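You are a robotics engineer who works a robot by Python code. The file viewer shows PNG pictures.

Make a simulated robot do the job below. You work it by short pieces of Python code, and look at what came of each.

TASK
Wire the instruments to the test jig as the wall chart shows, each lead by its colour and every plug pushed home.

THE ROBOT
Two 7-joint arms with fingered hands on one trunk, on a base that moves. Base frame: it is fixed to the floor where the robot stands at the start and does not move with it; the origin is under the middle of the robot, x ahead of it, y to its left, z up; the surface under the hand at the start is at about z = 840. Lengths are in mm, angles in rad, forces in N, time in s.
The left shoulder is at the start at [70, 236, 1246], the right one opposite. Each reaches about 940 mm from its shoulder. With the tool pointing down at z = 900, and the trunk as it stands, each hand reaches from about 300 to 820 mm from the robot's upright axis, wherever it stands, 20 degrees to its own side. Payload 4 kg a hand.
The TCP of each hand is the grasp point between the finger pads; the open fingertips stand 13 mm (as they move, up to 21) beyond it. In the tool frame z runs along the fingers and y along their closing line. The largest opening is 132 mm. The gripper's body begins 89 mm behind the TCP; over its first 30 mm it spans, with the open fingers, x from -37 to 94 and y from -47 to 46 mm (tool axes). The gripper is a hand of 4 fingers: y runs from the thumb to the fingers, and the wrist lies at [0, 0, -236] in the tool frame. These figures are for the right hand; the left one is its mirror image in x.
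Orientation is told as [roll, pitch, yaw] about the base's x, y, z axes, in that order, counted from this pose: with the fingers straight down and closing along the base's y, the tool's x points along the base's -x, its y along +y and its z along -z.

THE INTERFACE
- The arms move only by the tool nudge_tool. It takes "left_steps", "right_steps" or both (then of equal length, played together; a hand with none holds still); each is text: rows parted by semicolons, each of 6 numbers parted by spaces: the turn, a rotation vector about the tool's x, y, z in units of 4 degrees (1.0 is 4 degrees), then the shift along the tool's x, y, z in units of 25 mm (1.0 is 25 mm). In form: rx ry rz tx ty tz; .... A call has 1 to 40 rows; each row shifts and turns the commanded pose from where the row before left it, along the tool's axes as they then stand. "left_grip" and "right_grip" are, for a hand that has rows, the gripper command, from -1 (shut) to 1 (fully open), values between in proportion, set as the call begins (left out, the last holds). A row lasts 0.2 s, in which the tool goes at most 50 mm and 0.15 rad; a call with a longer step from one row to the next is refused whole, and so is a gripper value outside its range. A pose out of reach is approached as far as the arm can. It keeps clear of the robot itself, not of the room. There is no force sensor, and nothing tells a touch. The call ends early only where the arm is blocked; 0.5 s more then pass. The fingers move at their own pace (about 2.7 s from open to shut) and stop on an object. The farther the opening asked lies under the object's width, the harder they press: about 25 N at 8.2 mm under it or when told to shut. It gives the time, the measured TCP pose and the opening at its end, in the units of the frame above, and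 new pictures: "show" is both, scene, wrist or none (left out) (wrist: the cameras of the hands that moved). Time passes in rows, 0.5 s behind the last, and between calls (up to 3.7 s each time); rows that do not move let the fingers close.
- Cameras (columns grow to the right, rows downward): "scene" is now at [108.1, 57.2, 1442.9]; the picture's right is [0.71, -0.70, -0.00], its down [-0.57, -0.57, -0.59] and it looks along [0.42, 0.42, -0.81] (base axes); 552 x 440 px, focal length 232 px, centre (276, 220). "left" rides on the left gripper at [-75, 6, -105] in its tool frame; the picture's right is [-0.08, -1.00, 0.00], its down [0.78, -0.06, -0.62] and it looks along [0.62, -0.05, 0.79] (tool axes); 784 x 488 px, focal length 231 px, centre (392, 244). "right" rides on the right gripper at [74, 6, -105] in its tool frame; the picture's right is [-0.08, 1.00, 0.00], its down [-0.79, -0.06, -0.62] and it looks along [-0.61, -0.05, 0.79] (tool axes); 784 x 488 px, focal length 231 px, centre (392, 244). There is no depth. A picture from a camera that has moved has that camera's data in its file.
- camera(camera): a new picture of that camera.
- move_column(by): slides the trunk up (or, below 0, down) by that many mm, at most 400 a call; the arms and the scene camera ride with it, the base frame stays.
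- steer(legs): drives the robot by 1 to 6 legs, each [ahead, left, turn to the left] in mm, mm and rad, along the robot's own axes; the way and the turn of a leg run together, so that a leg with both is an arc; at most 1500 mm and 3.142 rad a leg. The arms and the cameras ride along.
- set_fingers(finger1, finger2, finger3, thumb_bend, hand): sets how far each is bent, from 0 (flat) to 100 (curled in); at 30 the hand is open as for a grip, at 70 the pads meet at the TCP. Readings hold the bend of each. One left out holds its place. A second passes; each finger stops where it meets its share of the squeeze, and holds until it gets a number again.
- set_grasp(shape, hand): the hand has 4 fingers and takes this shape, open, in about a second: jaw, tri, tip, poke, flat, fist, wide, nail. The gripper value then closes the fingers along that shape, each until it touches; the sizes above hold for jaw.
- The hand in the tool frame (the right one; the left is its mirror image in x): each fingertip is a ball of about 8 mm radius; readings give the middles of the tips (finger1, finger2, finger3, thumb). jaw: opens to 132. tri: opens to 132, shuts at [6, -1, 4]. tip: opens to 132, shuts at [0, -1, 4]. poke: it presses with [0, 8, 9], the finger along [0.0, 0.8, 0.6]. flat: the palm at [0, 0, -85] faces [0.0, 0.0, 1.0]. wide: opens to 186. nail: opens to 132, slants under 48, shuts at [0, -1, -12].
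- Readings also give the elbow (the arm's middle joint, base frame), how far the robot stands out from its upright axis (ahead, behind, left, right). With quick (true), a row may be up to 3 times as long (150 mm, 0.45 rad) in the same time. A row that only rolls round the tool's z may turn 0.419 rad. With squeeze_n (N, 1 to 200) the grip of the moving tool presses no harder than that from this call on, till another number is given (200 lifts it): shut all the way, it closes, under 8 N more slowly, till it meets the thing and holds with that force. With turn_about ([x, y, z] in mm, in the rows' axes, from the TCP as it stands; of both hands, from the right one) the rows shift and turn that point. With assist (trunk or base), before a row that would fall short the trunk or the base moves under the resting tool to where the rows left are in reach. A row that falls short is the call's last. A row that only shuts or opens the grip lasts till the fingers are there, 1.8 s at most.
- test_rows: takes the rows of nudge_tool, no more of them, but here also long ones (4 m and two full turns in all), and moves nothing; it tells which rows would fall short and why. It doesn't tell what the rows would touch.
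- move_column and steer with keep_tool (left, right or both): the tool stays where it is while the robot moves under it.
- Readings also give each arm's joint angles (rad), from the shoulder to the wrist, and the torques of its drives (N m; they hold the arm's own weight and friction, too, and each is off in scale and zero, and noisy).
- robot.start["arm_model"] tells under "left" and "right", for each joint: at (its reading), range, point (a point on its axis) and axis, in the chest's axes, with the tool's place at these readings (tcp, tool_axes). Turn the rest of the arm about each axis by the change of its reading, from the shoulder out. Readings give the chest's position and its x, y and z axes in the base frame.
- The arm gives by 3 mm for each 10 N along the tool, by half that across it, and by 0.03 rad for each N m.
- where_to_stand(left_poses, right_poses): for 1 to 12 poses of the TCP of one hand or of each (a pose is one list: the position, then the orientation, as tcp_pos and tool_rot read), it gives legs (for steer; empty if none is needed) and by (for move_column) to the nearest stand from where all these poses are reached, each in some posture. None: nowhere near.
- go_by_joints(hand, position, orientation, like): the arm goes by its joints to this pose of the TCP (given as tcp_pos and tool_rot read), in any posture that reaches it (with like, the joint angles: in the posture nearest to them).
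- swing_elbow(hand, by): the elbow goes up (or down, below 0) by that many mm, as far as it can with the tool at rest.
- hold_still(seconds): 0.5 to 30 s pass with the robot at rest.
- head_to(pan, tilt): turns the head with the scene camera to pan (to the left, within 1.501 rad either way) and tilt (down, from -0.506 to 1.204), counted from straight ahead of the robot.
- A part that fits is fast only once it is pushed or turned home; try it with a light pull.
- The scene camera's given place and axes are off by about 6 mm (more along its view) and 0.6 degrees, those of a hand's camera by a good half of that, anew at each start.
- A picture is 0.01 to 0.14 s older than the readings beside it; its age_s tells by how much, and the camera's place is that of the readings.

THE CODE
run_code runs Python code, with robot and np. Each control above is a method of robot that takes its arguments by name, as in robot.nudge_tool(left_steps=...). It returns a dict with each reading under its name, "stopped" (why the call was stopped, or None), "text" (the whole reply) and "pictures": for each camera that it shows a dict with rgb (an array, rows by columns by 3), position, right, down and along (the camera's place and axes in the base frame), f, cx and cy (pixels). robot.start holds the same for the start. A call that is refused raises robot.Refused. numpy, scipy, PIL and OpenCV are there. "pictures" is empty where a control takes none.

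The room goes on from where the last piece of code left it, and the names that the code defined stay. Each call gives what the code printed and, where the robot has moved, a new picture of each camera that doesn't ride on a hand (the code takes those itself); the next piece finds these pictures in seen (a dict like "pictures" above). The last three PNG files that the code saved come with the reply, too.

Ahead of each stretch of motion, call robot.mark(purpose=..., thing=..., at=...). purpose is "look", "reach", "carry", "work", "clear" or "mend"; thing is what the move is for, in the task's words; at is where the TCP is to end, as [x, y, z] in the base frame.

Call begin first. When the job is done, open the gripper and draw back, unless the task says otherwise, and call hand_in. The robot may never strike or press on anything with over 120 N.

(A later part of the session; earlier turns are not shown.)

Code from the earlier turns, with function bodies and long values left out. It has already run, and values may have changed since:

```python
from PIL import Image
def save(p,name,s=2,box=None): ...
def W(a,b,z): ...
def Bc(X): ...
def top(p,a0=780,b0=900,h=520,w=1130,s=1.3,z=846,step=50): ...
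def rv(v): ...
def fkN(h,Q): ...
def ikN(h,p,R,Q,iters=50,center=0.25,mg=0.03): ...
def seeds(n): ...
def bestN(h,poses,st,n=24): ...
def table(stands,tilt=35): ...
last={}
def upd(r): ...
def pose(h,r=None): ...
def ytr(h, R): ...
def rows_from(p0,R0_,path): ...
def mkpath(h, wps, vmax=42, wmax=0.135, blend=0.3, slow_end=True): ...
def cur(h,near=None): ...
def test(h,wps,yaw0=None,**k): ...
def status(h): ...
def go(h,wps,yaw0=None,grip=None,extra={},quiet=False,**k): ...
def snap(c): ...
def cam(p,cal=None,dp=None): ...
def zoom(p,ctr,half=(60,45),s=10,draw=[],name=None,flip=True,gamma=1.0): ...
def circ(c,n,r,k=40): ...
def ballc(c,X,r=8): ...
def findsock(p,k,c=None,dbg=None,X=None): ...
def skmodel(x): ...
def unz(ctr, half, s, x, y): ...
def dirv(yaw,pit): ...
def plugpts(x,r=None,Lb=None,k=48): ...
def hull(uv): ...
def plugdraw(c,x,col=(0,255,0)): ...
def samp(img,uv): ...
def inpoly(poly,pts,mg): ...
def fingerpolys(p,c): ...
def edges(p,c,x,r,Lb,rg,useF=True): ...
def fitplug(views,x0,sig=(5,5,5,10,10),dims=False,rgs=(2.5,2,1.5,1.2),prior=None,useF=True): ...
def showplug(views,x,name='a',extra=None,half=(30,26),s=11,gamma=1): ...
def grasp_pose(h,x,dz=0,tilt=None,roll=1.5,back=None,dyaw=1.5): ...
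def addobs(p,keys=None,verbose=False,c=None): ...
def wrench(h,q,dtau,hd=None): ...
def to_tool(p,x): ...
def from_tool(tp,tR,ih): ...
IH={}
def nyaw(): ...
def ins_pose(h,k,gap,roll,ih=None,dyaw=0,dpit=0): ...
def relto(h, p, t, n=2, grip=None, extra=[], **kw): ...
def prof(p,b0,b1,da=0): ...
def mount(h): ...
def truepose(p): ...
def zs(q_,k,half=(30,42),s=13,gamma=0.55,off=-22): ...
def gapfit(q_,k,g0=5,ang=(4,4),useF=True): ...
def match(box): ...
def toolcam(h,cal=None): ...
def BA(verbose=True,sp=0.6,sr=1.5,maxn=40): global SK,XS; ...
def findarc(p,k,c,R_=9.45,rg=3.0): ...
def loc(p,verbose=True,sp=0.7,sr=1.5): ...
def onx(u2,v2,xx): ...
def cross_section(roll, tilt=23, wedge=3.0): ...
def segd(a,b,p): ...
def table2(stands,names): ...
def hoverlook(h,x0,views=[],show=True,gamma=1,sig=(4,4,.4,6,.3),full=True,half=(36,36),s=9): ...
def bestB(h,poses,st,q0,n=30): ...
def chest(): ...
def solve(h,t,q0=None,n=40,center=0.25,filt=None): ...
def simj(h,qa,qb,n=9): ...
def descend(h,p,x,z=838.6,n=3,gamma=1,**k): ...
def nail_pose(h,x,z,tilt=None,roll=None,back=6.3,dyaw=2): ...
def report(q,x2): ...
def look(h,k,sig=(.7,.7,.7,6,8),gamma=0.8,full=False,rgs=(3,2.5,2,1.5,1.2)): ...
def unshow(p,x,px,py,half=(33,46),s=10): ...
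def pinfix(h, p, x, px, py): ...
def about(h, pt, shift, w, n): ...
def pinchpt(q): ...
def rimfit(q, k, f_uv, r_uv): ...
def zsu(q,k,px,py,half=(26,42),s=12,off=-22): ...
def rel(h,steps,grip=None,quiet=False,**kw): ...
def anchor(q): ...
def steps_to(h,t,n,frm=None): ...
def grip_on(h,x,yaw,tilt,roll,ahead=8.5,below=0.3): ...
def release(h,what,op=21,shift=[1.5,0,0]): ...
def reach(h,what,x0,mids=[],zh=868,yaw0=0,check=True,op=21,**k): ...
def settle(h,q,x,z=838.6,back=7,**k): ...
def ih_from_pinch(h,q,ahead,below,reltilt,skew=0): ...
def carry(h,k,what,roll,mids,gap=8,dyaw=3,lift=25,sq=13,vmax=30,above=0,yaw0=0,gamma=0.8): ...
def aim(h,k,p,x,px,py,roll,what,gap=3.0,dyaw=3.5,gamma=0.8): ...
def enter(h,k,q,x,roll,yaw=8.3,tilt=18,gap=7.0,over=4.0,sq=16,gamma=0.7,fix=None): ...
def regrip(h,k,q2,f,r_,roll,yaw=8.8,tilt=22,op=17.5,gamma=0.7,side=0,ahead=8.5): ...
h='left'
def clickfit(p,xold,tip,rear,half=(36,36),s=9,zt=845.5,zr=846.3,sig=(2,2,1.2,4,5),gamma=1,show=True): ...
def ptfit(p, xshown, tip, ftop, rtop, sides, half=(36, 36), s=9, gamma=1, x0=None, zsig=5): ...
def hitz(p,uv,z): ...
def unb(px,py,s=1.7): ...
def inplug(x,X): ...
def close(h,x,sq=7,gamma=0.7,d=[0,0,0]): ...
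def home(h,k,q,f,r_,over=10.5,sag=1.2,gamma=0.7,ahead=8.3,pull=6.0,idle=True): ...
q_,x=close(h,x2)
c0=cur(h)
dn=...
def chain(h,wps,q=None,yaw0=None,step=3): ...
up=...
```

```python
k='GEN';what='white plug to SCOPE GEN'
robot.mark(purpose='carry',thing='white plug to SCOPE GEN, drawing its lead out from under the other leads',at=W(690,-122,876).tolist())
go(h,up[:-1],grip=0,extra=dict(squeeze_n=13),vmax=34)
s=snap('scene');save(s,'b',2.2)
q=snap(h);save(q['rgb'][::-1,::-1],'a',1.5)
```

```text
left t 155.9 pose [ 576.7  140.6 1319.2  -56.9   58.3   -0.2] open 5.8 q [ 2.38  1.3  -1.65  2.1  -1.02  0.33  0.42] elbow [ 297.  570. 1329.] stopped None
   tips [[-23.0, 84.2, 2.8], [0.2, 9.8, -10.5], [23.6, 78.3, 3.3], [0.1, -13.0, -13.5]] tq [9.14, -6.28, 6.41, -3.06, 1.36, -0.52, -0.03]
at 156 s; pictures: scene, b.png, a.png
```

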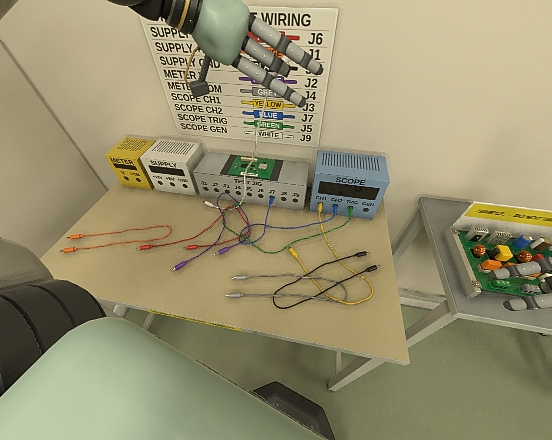

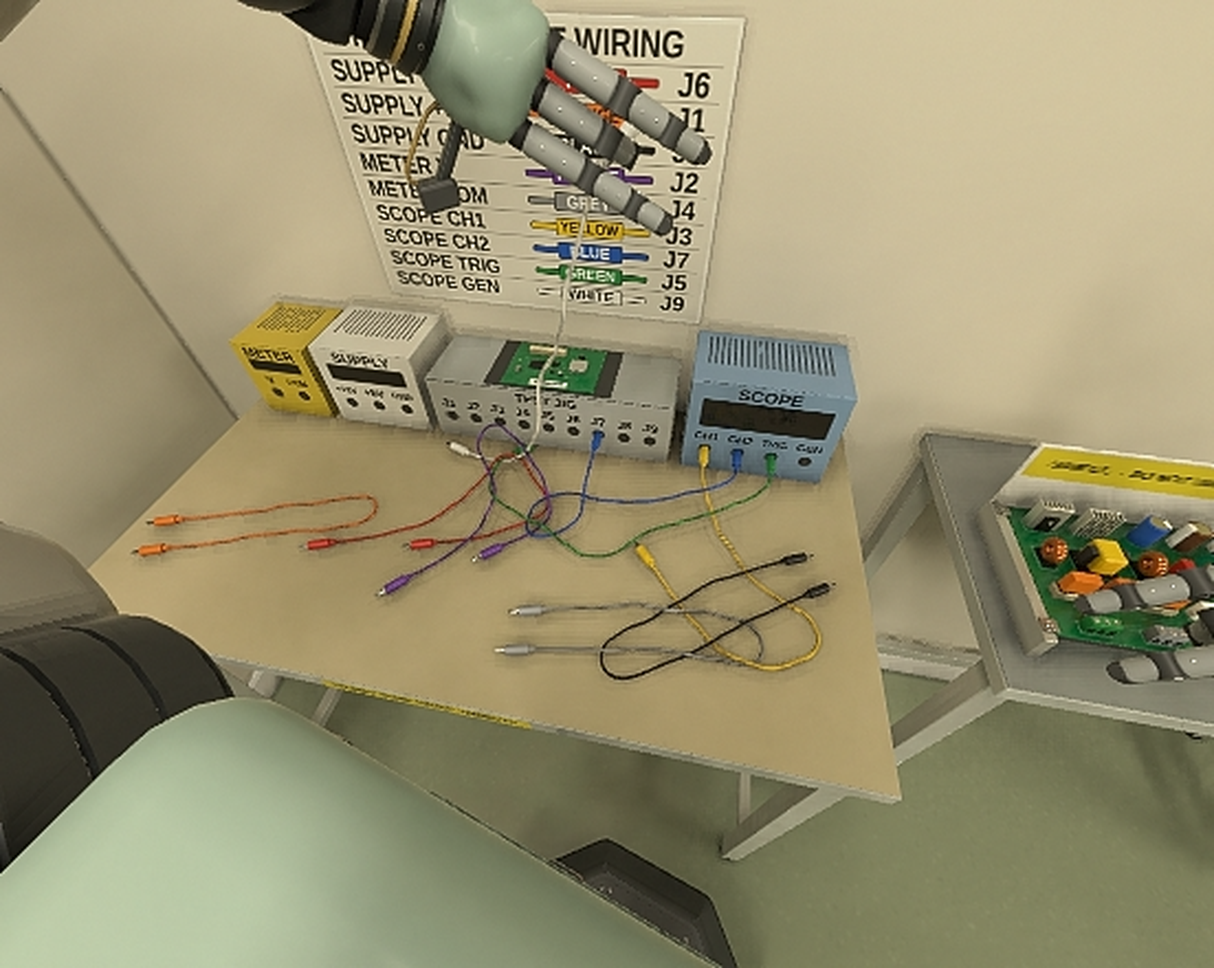

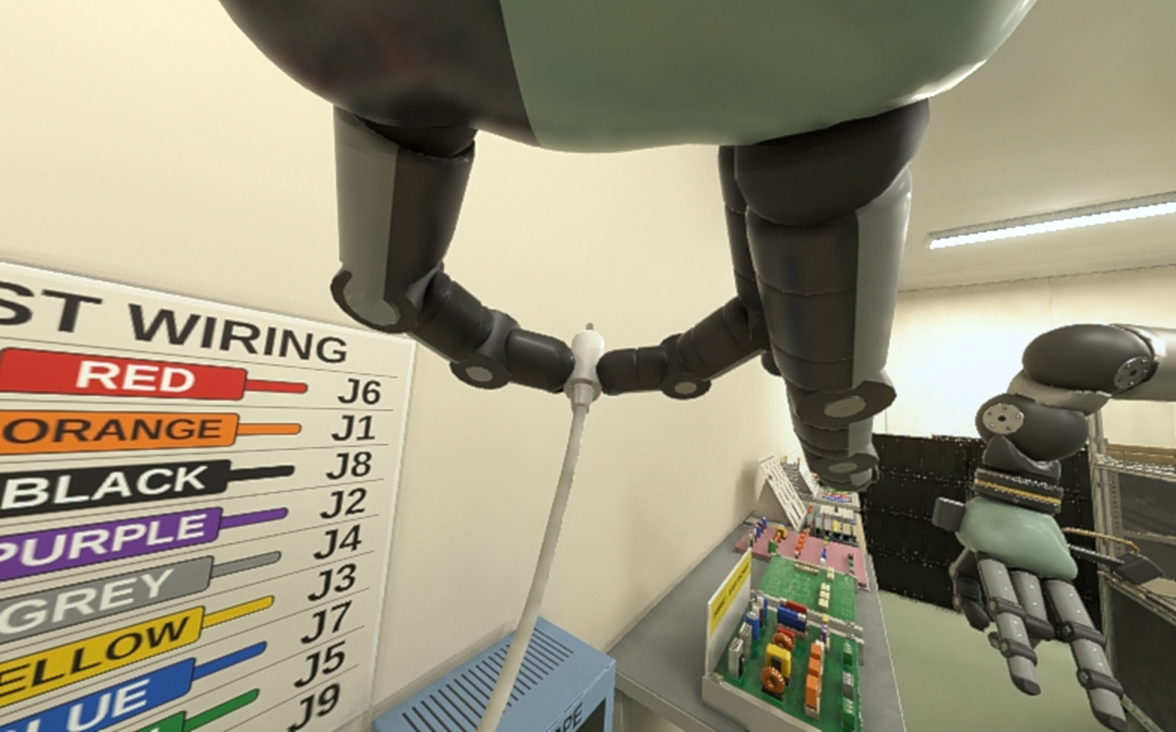

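```python
save(s,'a',7,box=(170,160,340,280));save(top(s),'b',1)
```

```text
at 156 s; pictures: a.png, b.png
```

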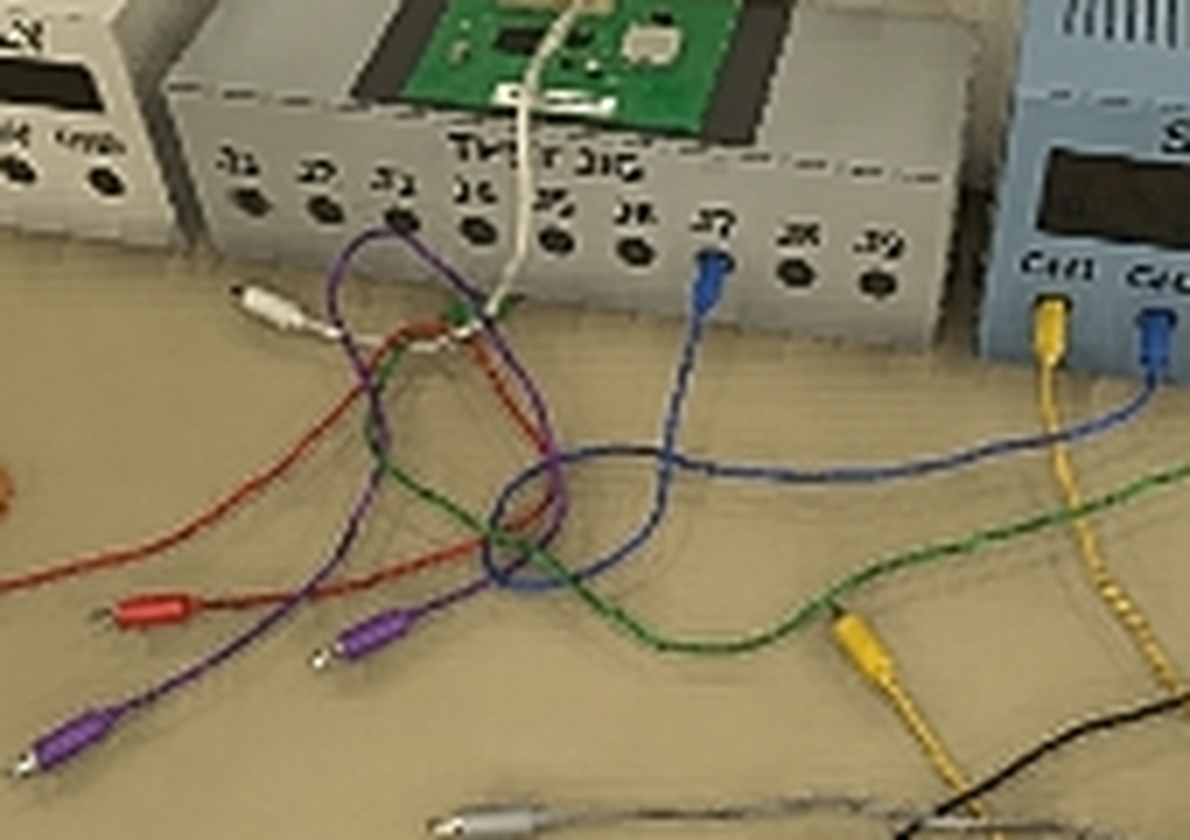

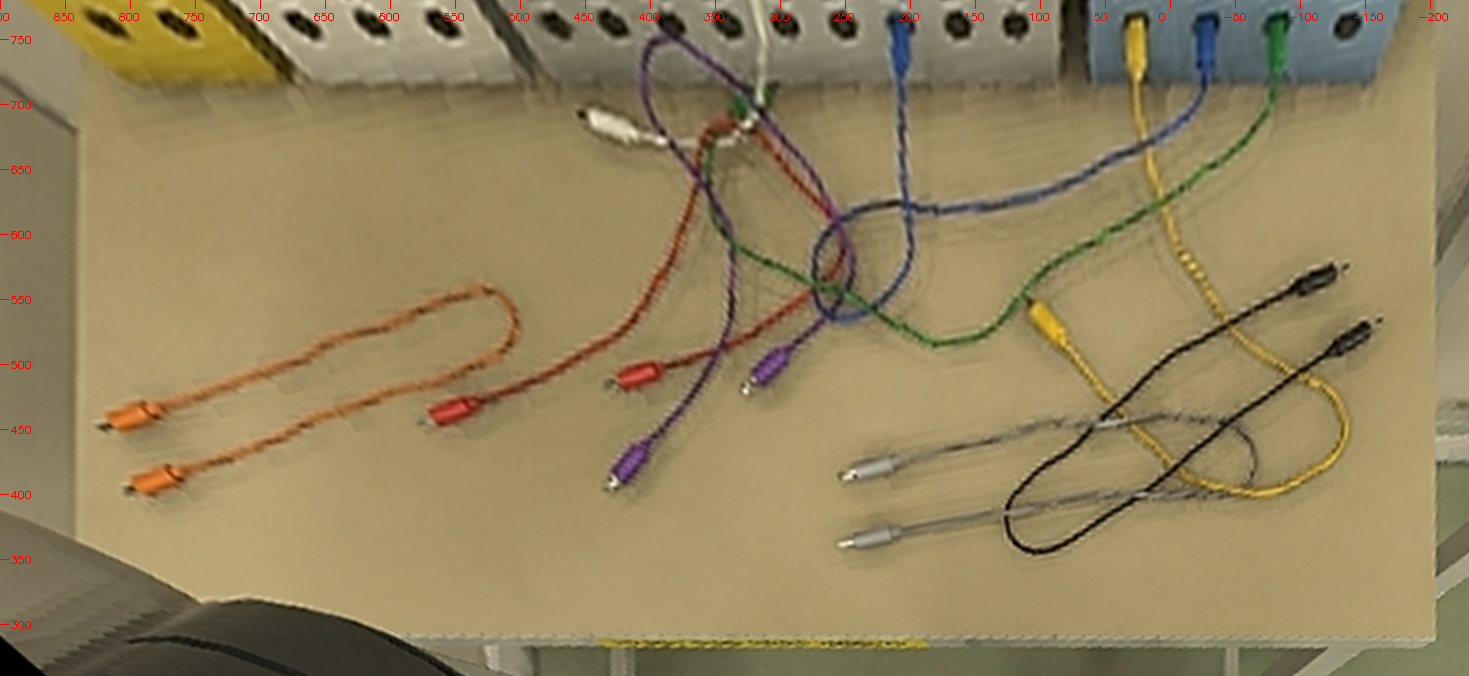

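```python
wp=[np.array([510,125,1480,-64,66,0])]
r=test(h,wp,vmax=22)
go(h,wp,vmax=22)
s=snap('scene');save(s,'a',6,box=(160,130,360,280));save(top(s),'b',1)
```

```text
9 rows
every row is in reach
left fingertips at the last pose, as now bent (base frame): [[379.0, 230.0, 1459.0], [430.0, 284.0, 1485.0], [398.0, 220.0, 1500.0], [446.0, 302.0, 1486.0]]
left t 158.4 pose [ 511.4  123.5 1480.2  -63.7   65.5   -0.3] open 5.8 q [ 2.55  1.16 -1.46  1.91 -1.1   0.56  0.49] elbow [ 298.  548. 1388.] stopped None
   tips [[-23.0, 84.2, 2.8], [0.2, 9.8, -10.5], [23.6, 78.3, 3.3], [0.1, -13.0, -13.5]] tq [8.35, -7.12, 5.11, -3.88, 1.3, -0.65, 0.04]
at 158 s; pictures: scene, a.png, b.png
```

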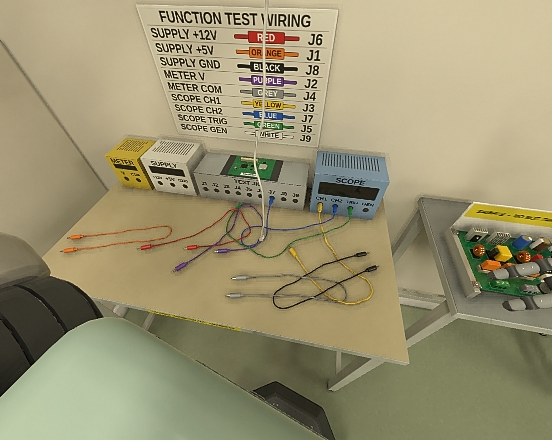

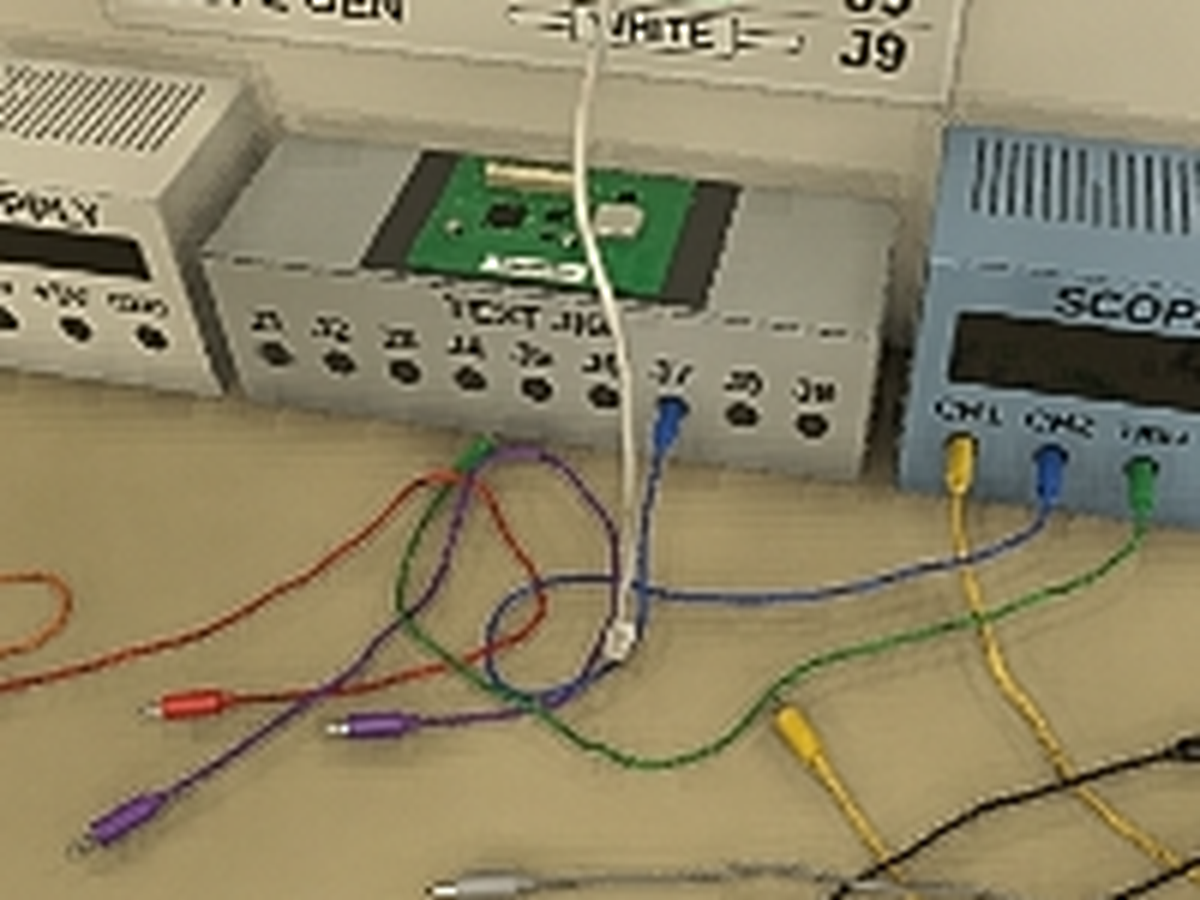

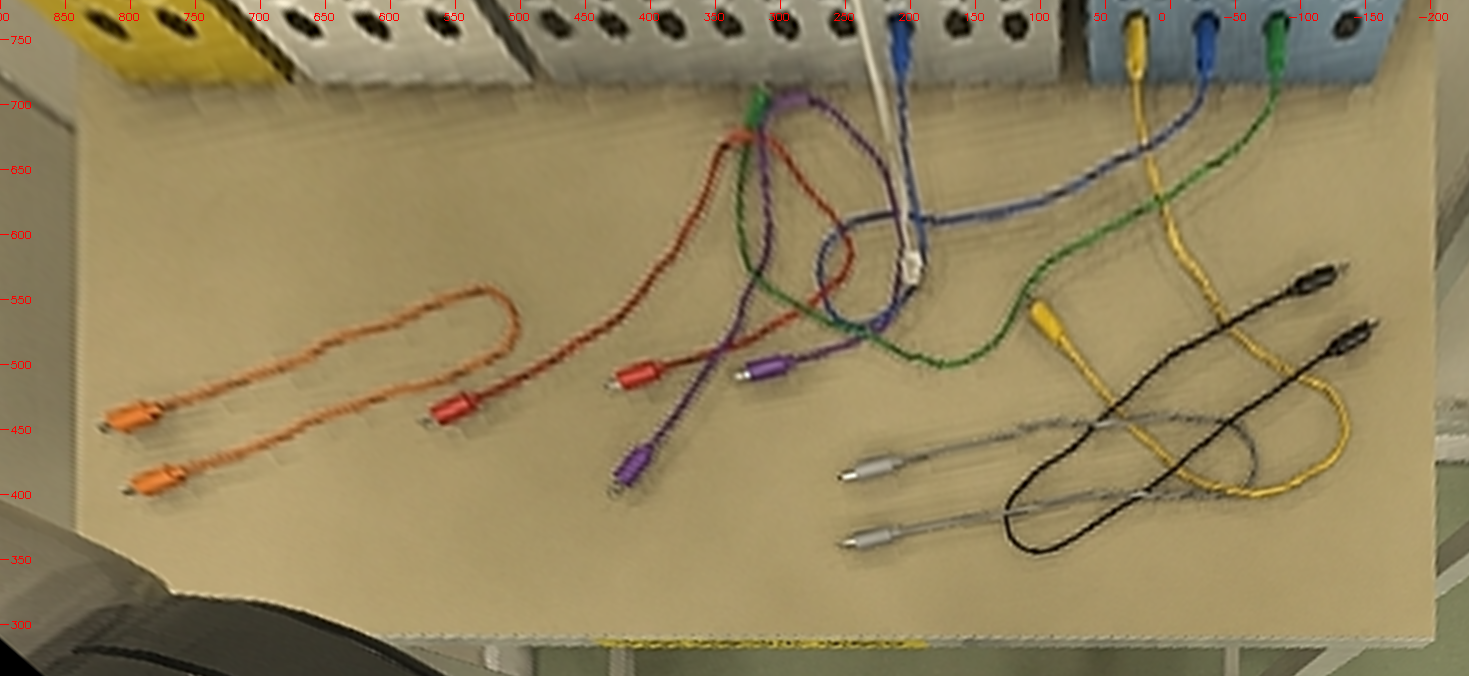

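```python
s2=snap('scene');s3=snap('scene')
ims=[np.array(Image.fromarray(x_['rgb']).crop((225,170,305,270)).resize((560,700),Image.LANCZOS)) for x_ in (s,s2,s3)]
save(np.hstack(ims),'a',1)
qr=snap('right');save(qr['rgb'][::-1,::-1],'b',1.7)
print(Bc(s2['position']))
```

```text
[ 131.08   69.83 1450.2 ]
at 163 s; pictures: a.png, b.png
```

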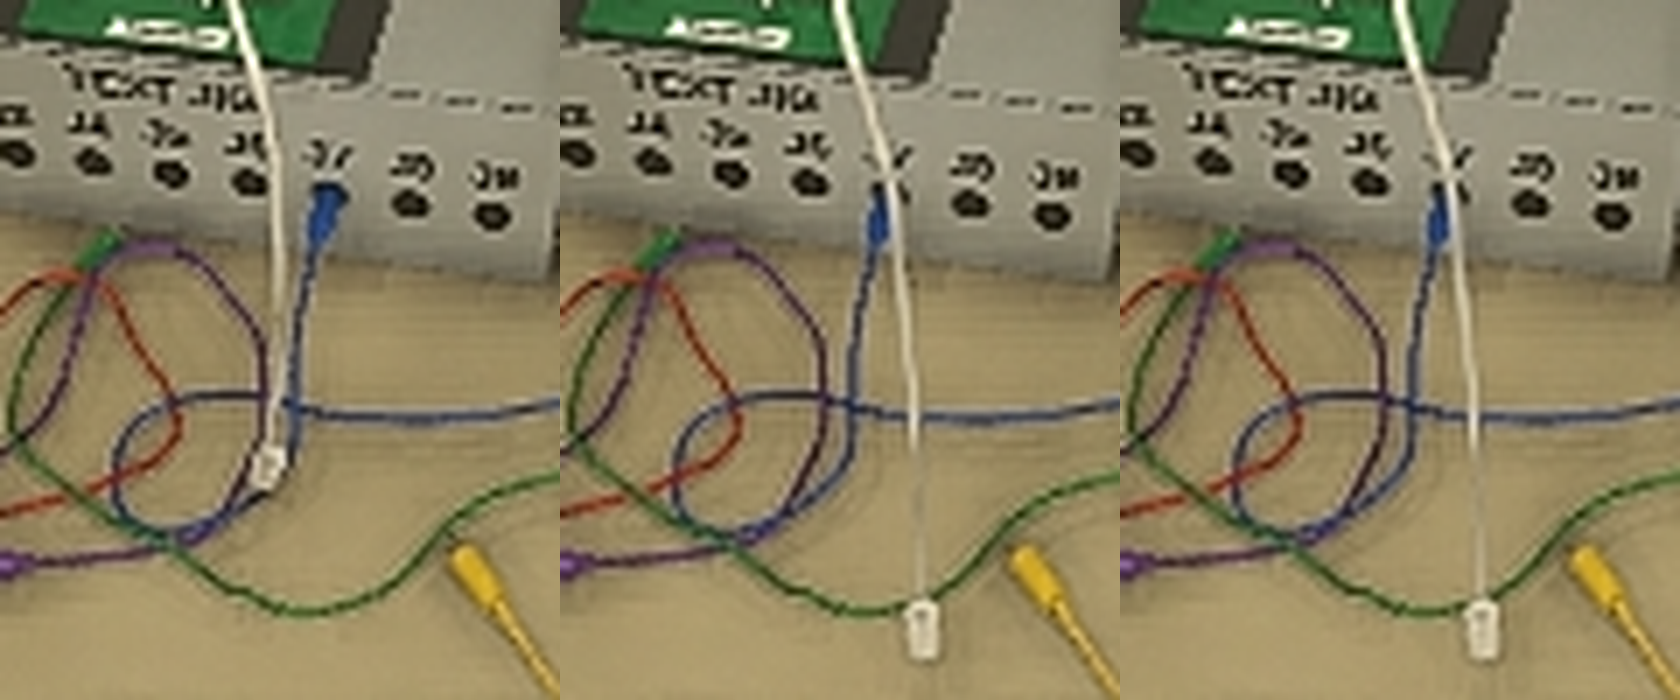

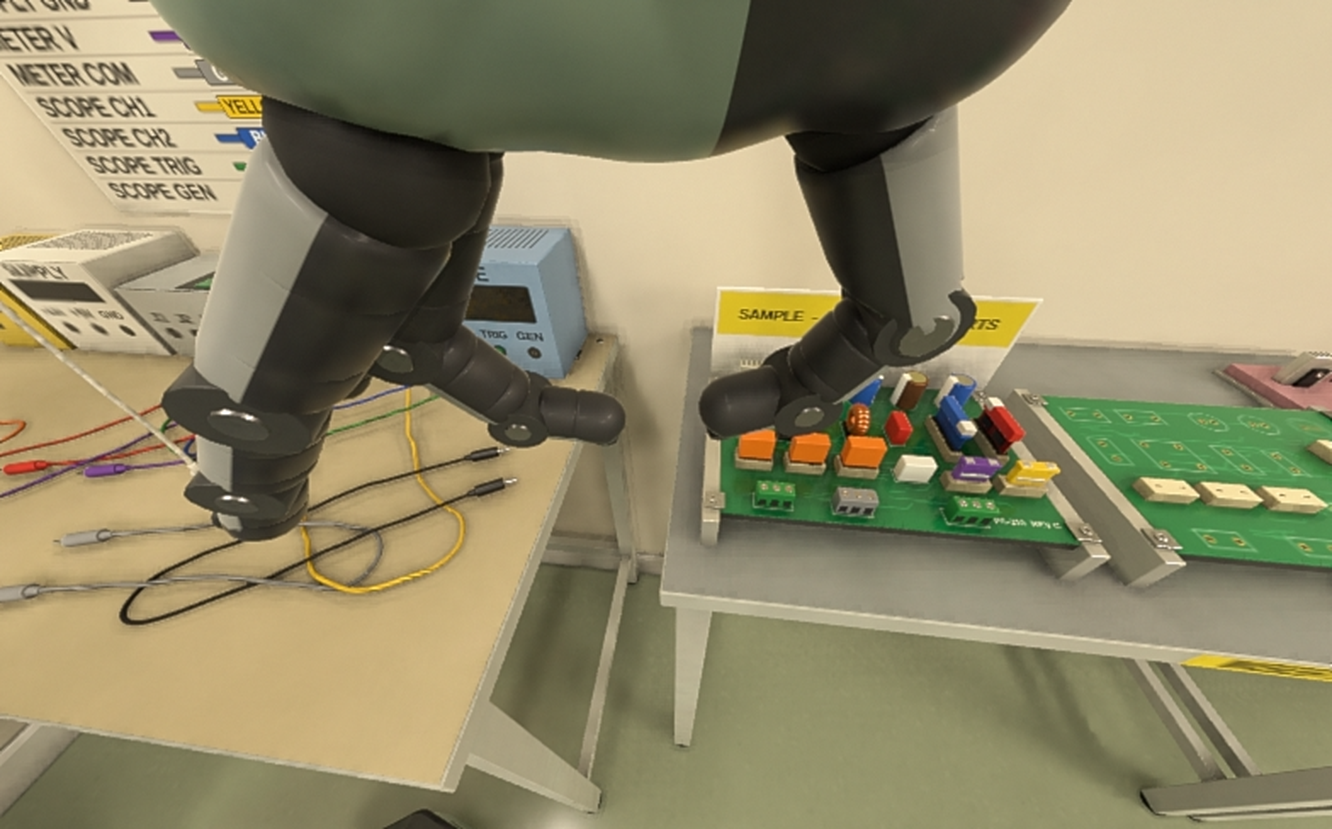

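```python
def rayB(p,uv):
    if p['cam']=='scene':
        d=p['right']*(uv[0]-p['cx']+0.5)/p['f']+p['down']*(uv[1]-p['cy']+0.5)/p['f']+p['along'];return Bc(p['position']),Bc(d)/np.linalg.norm(d)
    c=cam(p,dp=p.get('dp'));d=c['R']@np.array([(uv[0]-c['cx'])/c['f'],(uv[1]-c['cy'])/c['f'],1]);return c['position'],d/np.linalg.norm(d)
def triB(rs):
    M=sum(np.eye(3)-np.outer(d,d) for o,d in rs);v=sum((np.eye(3)-np.outer(d,d))@o for o,d in rs);X=np.linalg.solve(M,v)
    return X,[np.linalg.norm(np.cross(X-o,d)) for o,d in rs]
print(triB([rayB(s3,(225+362/7-0.5,170+598/7-0.5)),rayB(qr,unb(198,472))]))
s4=snap('scene');print(last['time_s']);save(s4,'a',7,box=(225,170,305,270))
```

```text
(array([485.1 , 136.05, 886.18]), [np.float64(0.4743438871901471), np.float64(0.47434388718999376)])
158.4
at 163 s; pictures: a.png
```

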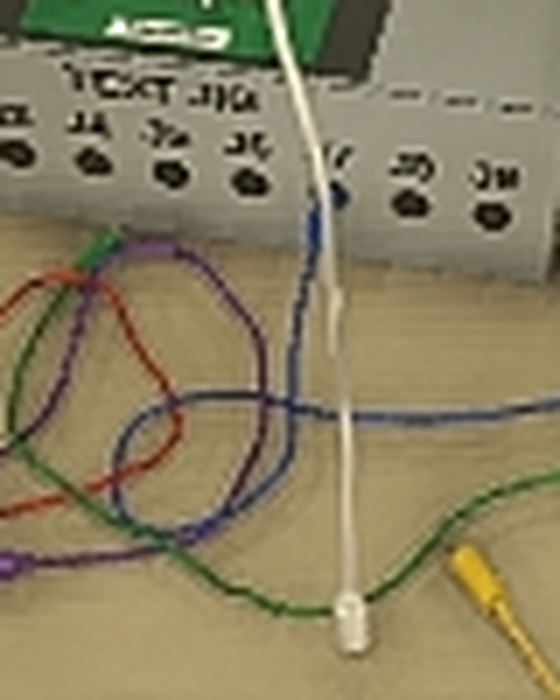

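```python
t=ins_pose(h,k,8,6,dyaw=-3);print(t)
w1=[np.array([535,132,1494,-64,66,0]),np.array([560,141,1490,-64,66,0]),np.array([564,135,1462,-64,65,0]),np.array([592,95,1420,-65,62,0])]
w2=[np.array([615,10,1340,-65,52,0]),np.array([618,-140,1180,-60,38,0]),np.array([630,-225,1040,-45,25,3]),np.array([650,-165,925,-14,17,6]),t+[-22,0,6,0,0,0],t]
r=test(h,w1+w2)
if r['text'].startswith('every'):
    go(h,w1,vmax=13)
    s=snap('scene');save(s,'a',6,box=(160,130,360,280))
```

```text
[ 681.07 -121.39  877.18   -4.86   14.89    6.  ]
23 rows
every row is in reach
left fingertips at the last pose, as now bent (base frame): [[686.0, 23.0, 861.0], [687.0, 97.0, 888.0], [728.0, 38.0, 873.0], [680.0, 120.0, 892.0]]
left t 166.5 pose [ 592.6   96.9 1421.8  -64.9   62.3    0.2] open 5.8 q [ 2.39  1.09 -1.57  1.8  -1.    0.5   0.33] elbow [ 330.  526. 1382.] stopped None
   tips [[-23.0, 84.2, 2.8], [0.2, 9.8, -10.5], [23.6, 78.3, 3.3], [0.1, -13.0, -13.5]] tq [11.04, -5.88, 6.22, -3.53, 1.4, -0.45, -0.05]
at 166 s; pictures: scene, a.png
```

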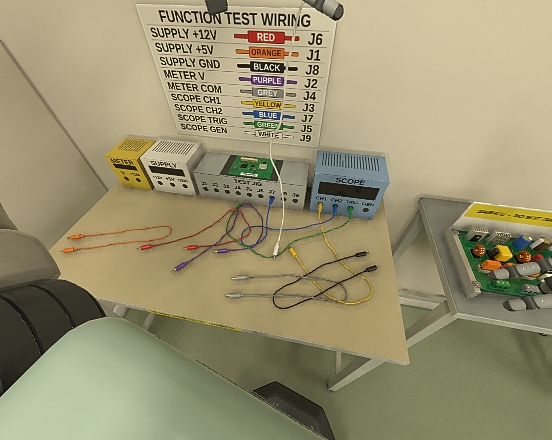

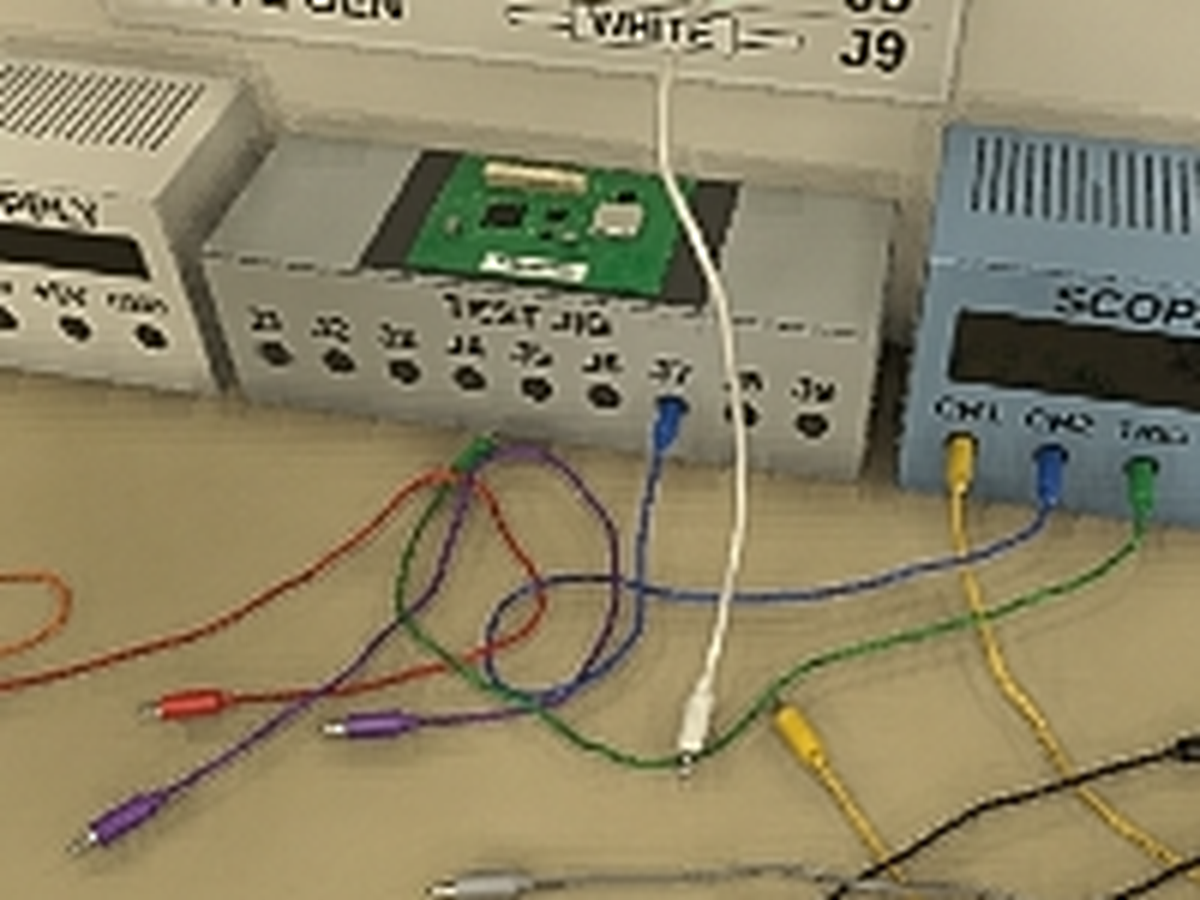

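```python
w2=[np.array([655,30,1385,-66,56,0]),np.array([650,-130,1250,-64,44,0]),np.array([635,-225,1060,-48,27,3]),np.array([648,-165,925,-14,17,6]),t+[-22,0,6,0,0,0],t]
r=test(h,w2)
if r['text'].startswith('every'):
    go(h,w2,vmax=34)
    p,x,e=look(h,k,full=True)
    s=snap('scene');save(top(s),'c',1)
```

```text
20 rows
every row is in reach
left fingertips at the last pose, as now bent (base frame): [[682.0, 21.0, 859.0], [683.0, 95.0, 885.0], [724.0, 37.0, 870.0], [677.0, 118.0, 890.0]]
left t 172.2 pose [ 680.4 -124.   876.2   -5.4   14.8    6.3] open 5.8 q [ 1.57 -0.35 -2.22  0.43 -1.22  0.3   1.05] elbow [ 398.   57. 1226.] stopped None
   tips [[-23.0, 84.2, 2.8], [0.2, 9.8, -10.5], [23.6, 78.3, 3.3], [0.1, -13.0, -13.5]] tq [21.12, 0.21, 2.59, -3.54, 0.15, -0.43, -0.01]
loc [-0.53 -0.46  0.09  0.67 -0.05  0.33] {'J8*': [0.1, 0.1], 'J9': [0.0, -0.0], 'CH1*': [0.0, -0.0], 'GEN*': [-0.1, -0.1]}
moved in hand [-1.32 -0.77  0.41 -1.52  7.7 ] sd [0.42 0.04 0.33 0.23 0.76]
true [ 680.97 -123.49  875.51] plug [ 682.88 -123.18  883.56   -5.83    7.72] ahead of pinch 4.3 side -0.5 below 4.3 skew -0.3 rel tilt 7.2
tip - socket [-9.72 -3.69  2.28]
at 172 s; pictures: scene, a.png, b.png, c.png
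```

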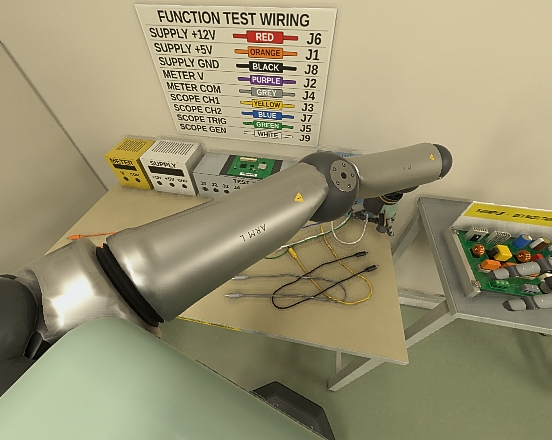

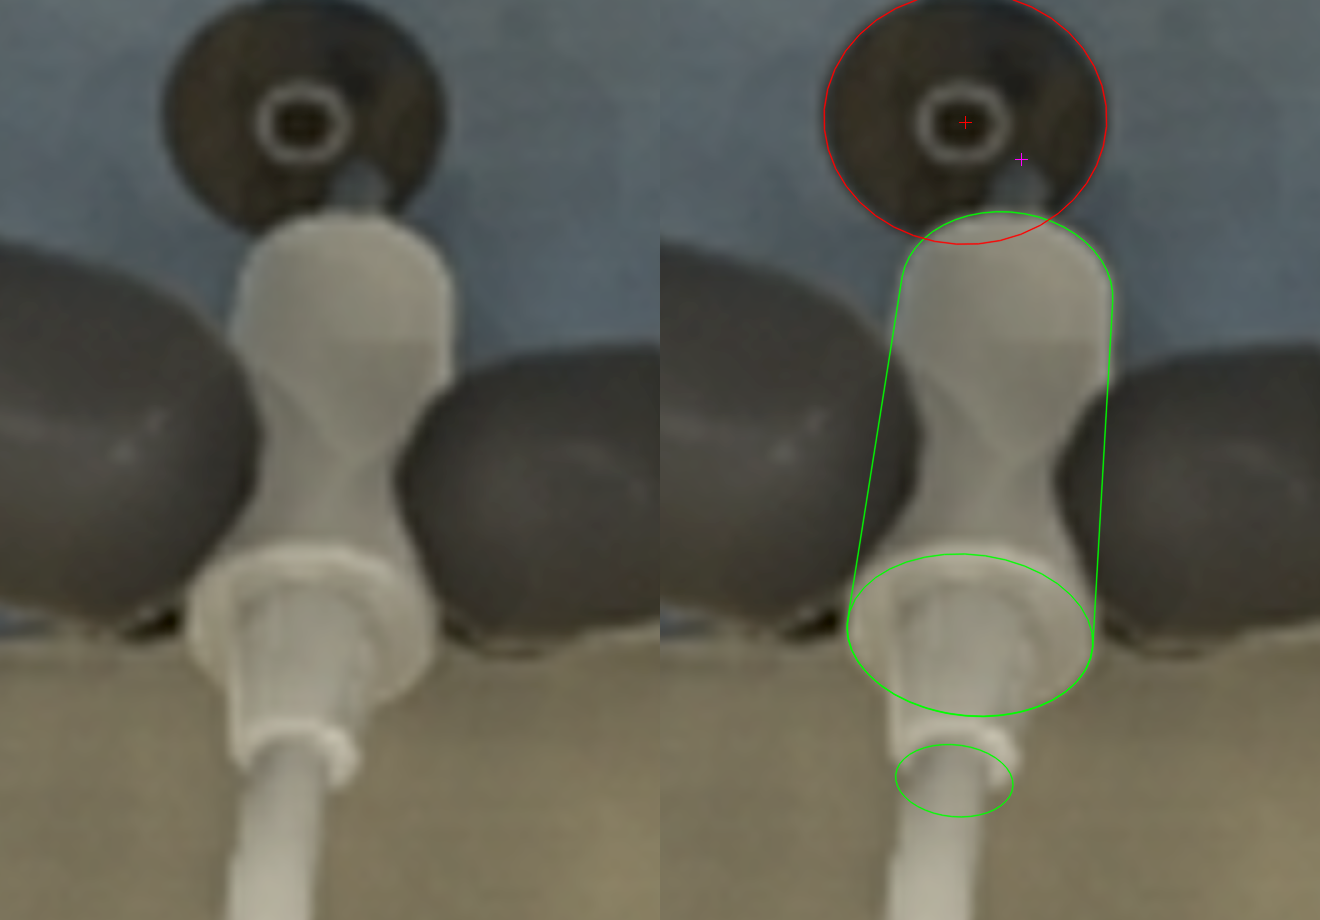

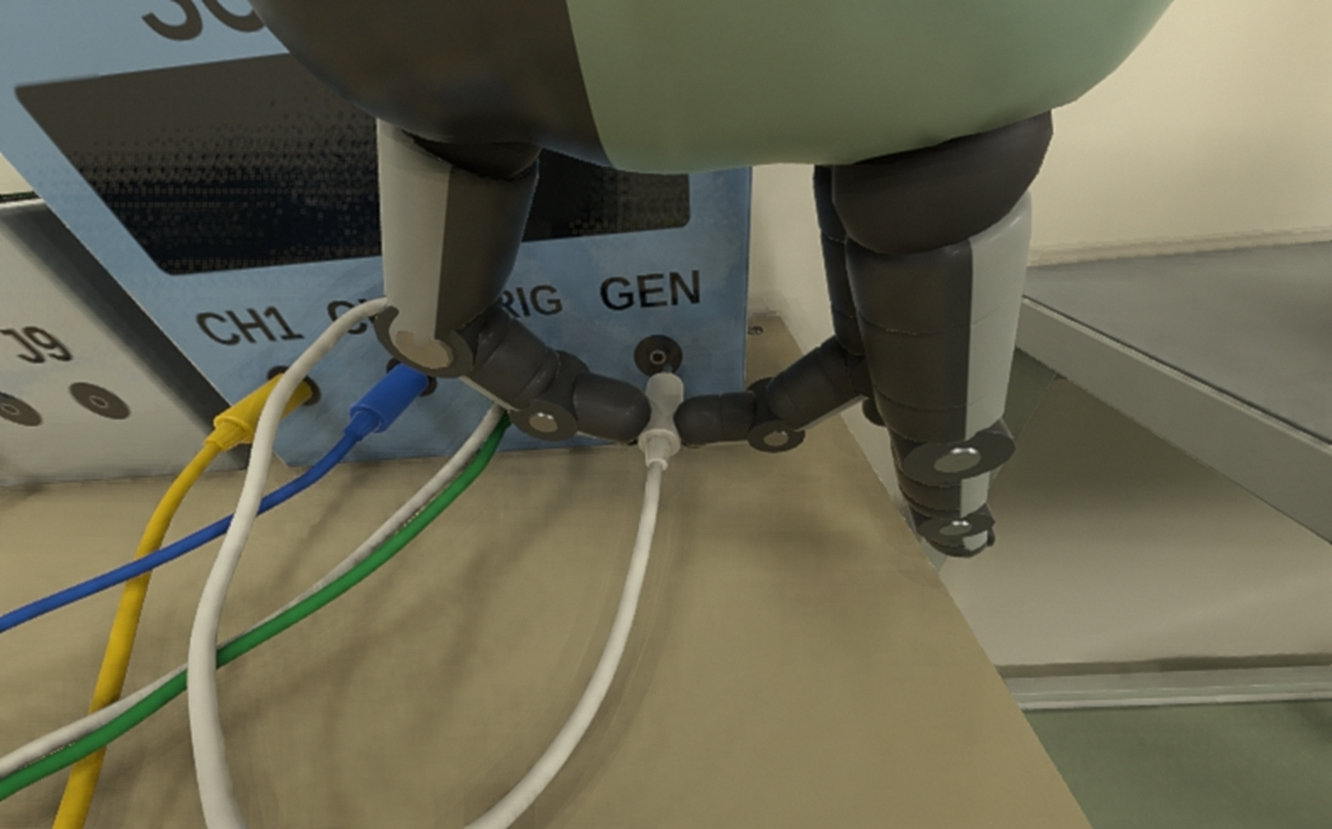

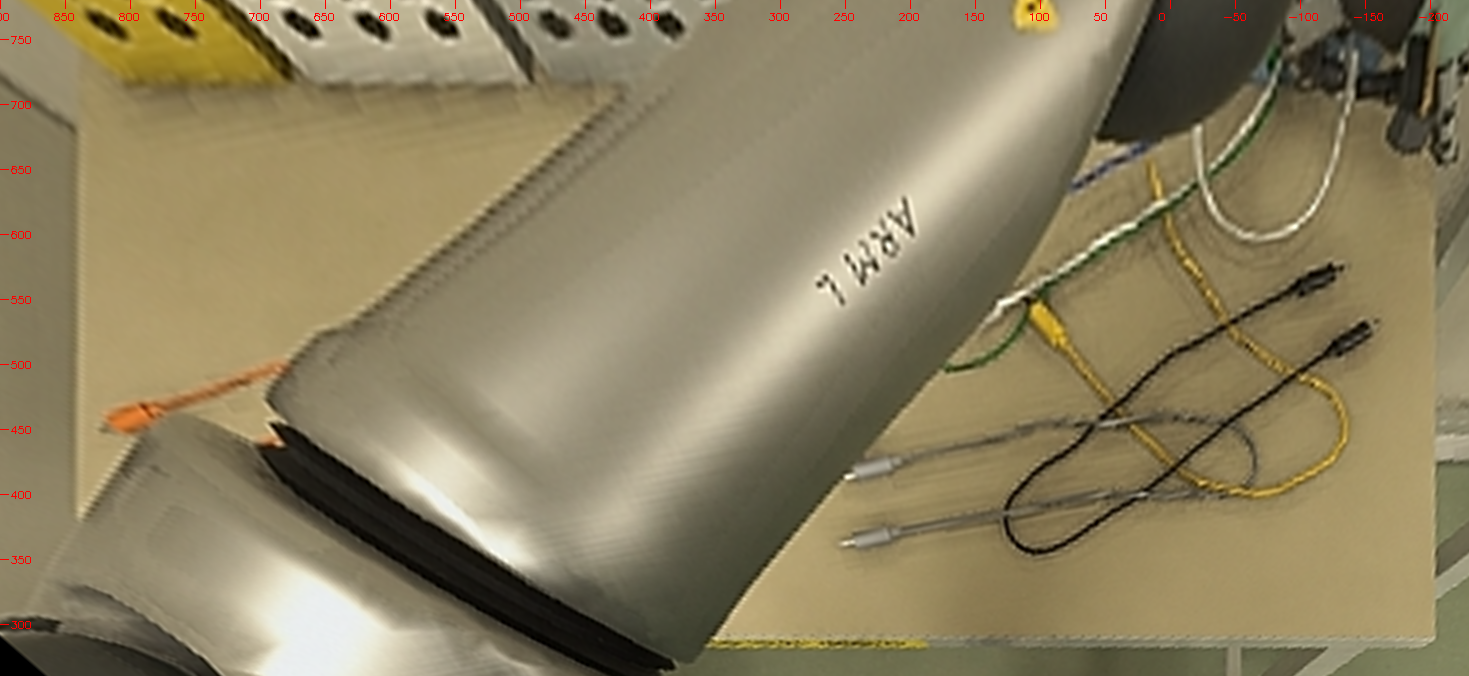

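```python
p,x=aim(h,k,p,x,359,178,6,what,dyaw=0.5)
```

```text
plug [ 682.94 -123.1   883.08   -5.46    5.62] tip [ 708.95 -125.59  885.65]
delta [ 6.45  1.45 -0.84]
left t 173.2 pose [ 687.5 -123.   874.4   -1.    14.8    6.2] open 5.8 q [ 1.58 -0.41 -2.5   0.4  -1.11  0.56  1.25] elbow [ 387.   43. 1220.] stopped None
   tips [[-23.0, 84.2, 2.8], [0.2, 9.8, -10.5], [23.6, 78.3, 3.3], [0.1, -13.0, -13.5]] tq [21.05, 0.5, 1.9, -5.08, -0.09, -0.43, -0.07]
tip - socket [-3.05 -0.26  0.17] [ 689.31 -121.86  882.43   -1.17    5.55]
at 173 s; pictures: scene, a.png
```

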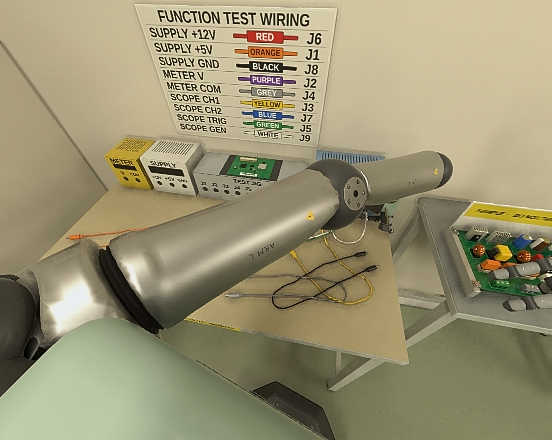

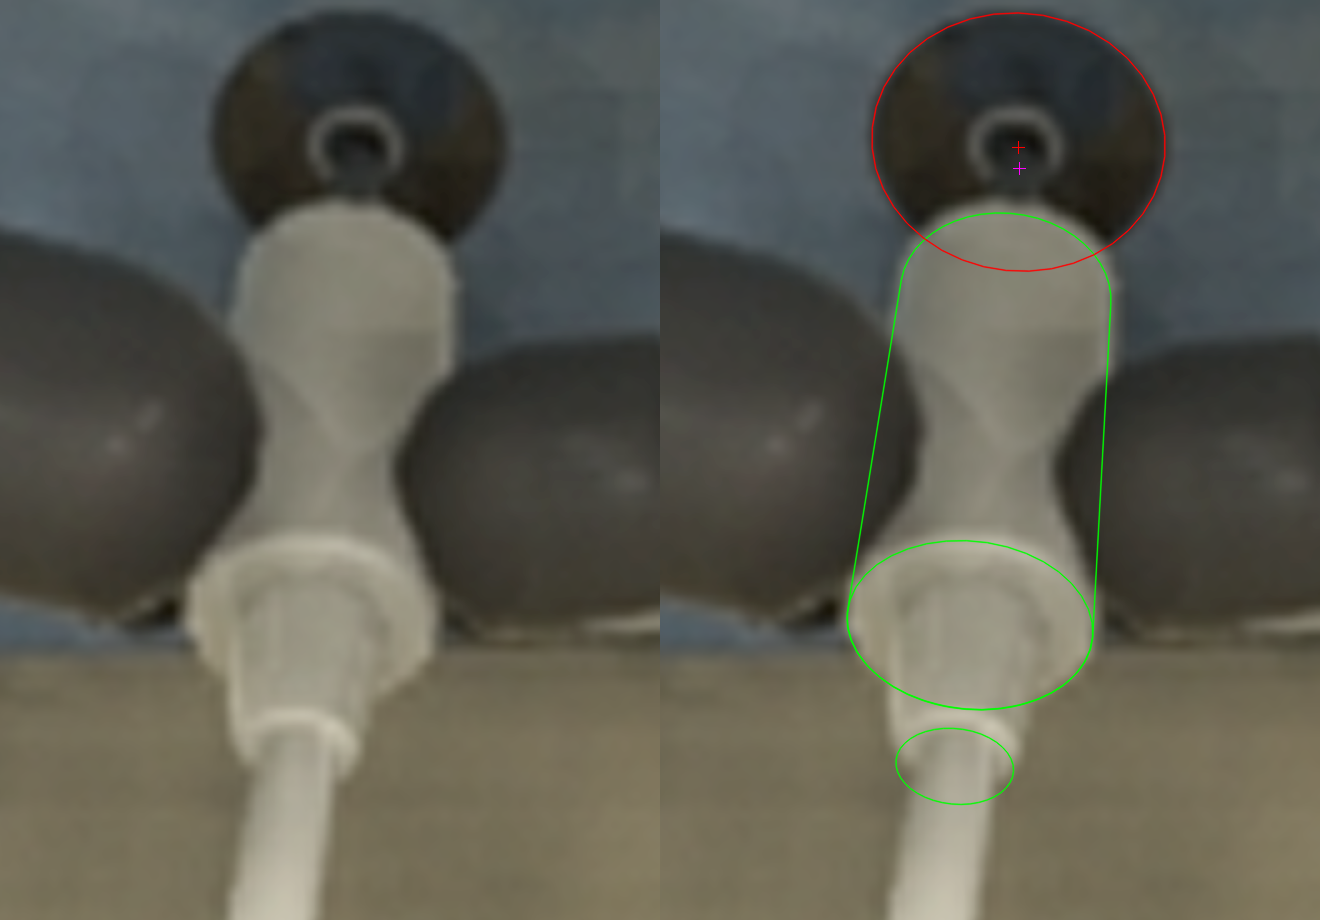

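```python
r=test(h,[np.array([703,-122,877,-3,16,6])],vmax=4)
r=test(h,[np.array([699,-122,877,-3,17,6]),np.array([697,-122,873,-3,22,6]),np.array([715,-122,875,-3,22,6])],vmax=4)
print(chest())
for t_ in [(703,-122,877,-3,16,6),(715,-122,875,-3,22,6),(715,-122,875,-3,25,6)]: print(solve(h,np.array(t_,float),q0=last['left_joint angles']))
```

```text
5 rows
every row is in reach
left fingertips at the last pose, as now bent (base frame): [[705.0, 31.0, 861.0], [703.0, 105.0, 887.0], [747.0, 48.0, 873.0], [696.0, 128.0, 891.0]]
10 rows
every row is in reach
left fingertips at the last pose, as now bent (base frame): [[718.0, 35.0, 857.0], [714.0, 109.0, 885.0], [758.0, 51.0, 874.0], [707.0, 131.0, 889.0]]
(array([   2.29,   65.  , 1245.5 ]), array([[ 0.97,  0.26,  0.  ],
       [-0.26,  0.97, -0.  ],
       [-0.  ,  0.  ,  1.  ]]))
(array([ 1.61, -0.37, -2.54,  0.49, -1.02,  0.55,  1.29]), np.float64(-1.0), array([ 397.15,   52.45, 1232.4 ]))
(array([ 1.55, -0.36, -2.34,  0.42, -1.1 ,  0.28,  1.15]), np.float64(0.04345304454729654), array([ 396.19,   52.63, 1218.24]))
(array([ 1.52, -0.27, -1.99,  0.49, -1.18, -0.09,  1.01]), np.float64(0.1319353146668325), array([ 410.91,   72.24, 1216.09]))
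at 173 s; pictures: scene
```

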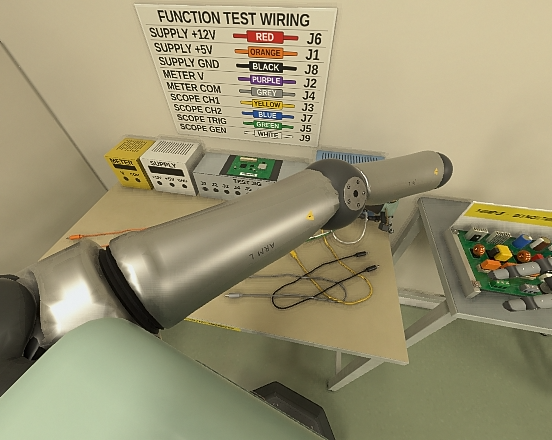

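```python
p2=enter(h,k,p,x,6,yaw=3.5,tilt=18.5,gamma=0.8)
```

```text
left t 174.7 pose [ 697.9 -122.8  877.7   -3.4   18.2    6. ] open 5.6 q [ 1.61 -0.34 -2.37  0.53 -1.1   0.37  1.22] elbow [ 399.   60. 1235.] stopped None
   tips [[-22.5, 89.0, -1.1], [0.2, 9.8, -10.5], [23.8, 79.0, 4.0], [0.1, -13.0, -13.5]] tq [24.31, 2.28, 1.5, -6.78, 0.71, -2.4, -0.05]
[ 697.56 -122.14  877.51] cmd [ 700.68 -122.58  878.85] [15.0, 74.0, 26.0, 89.0]
at 175 s; pictures: scene, a.png
```

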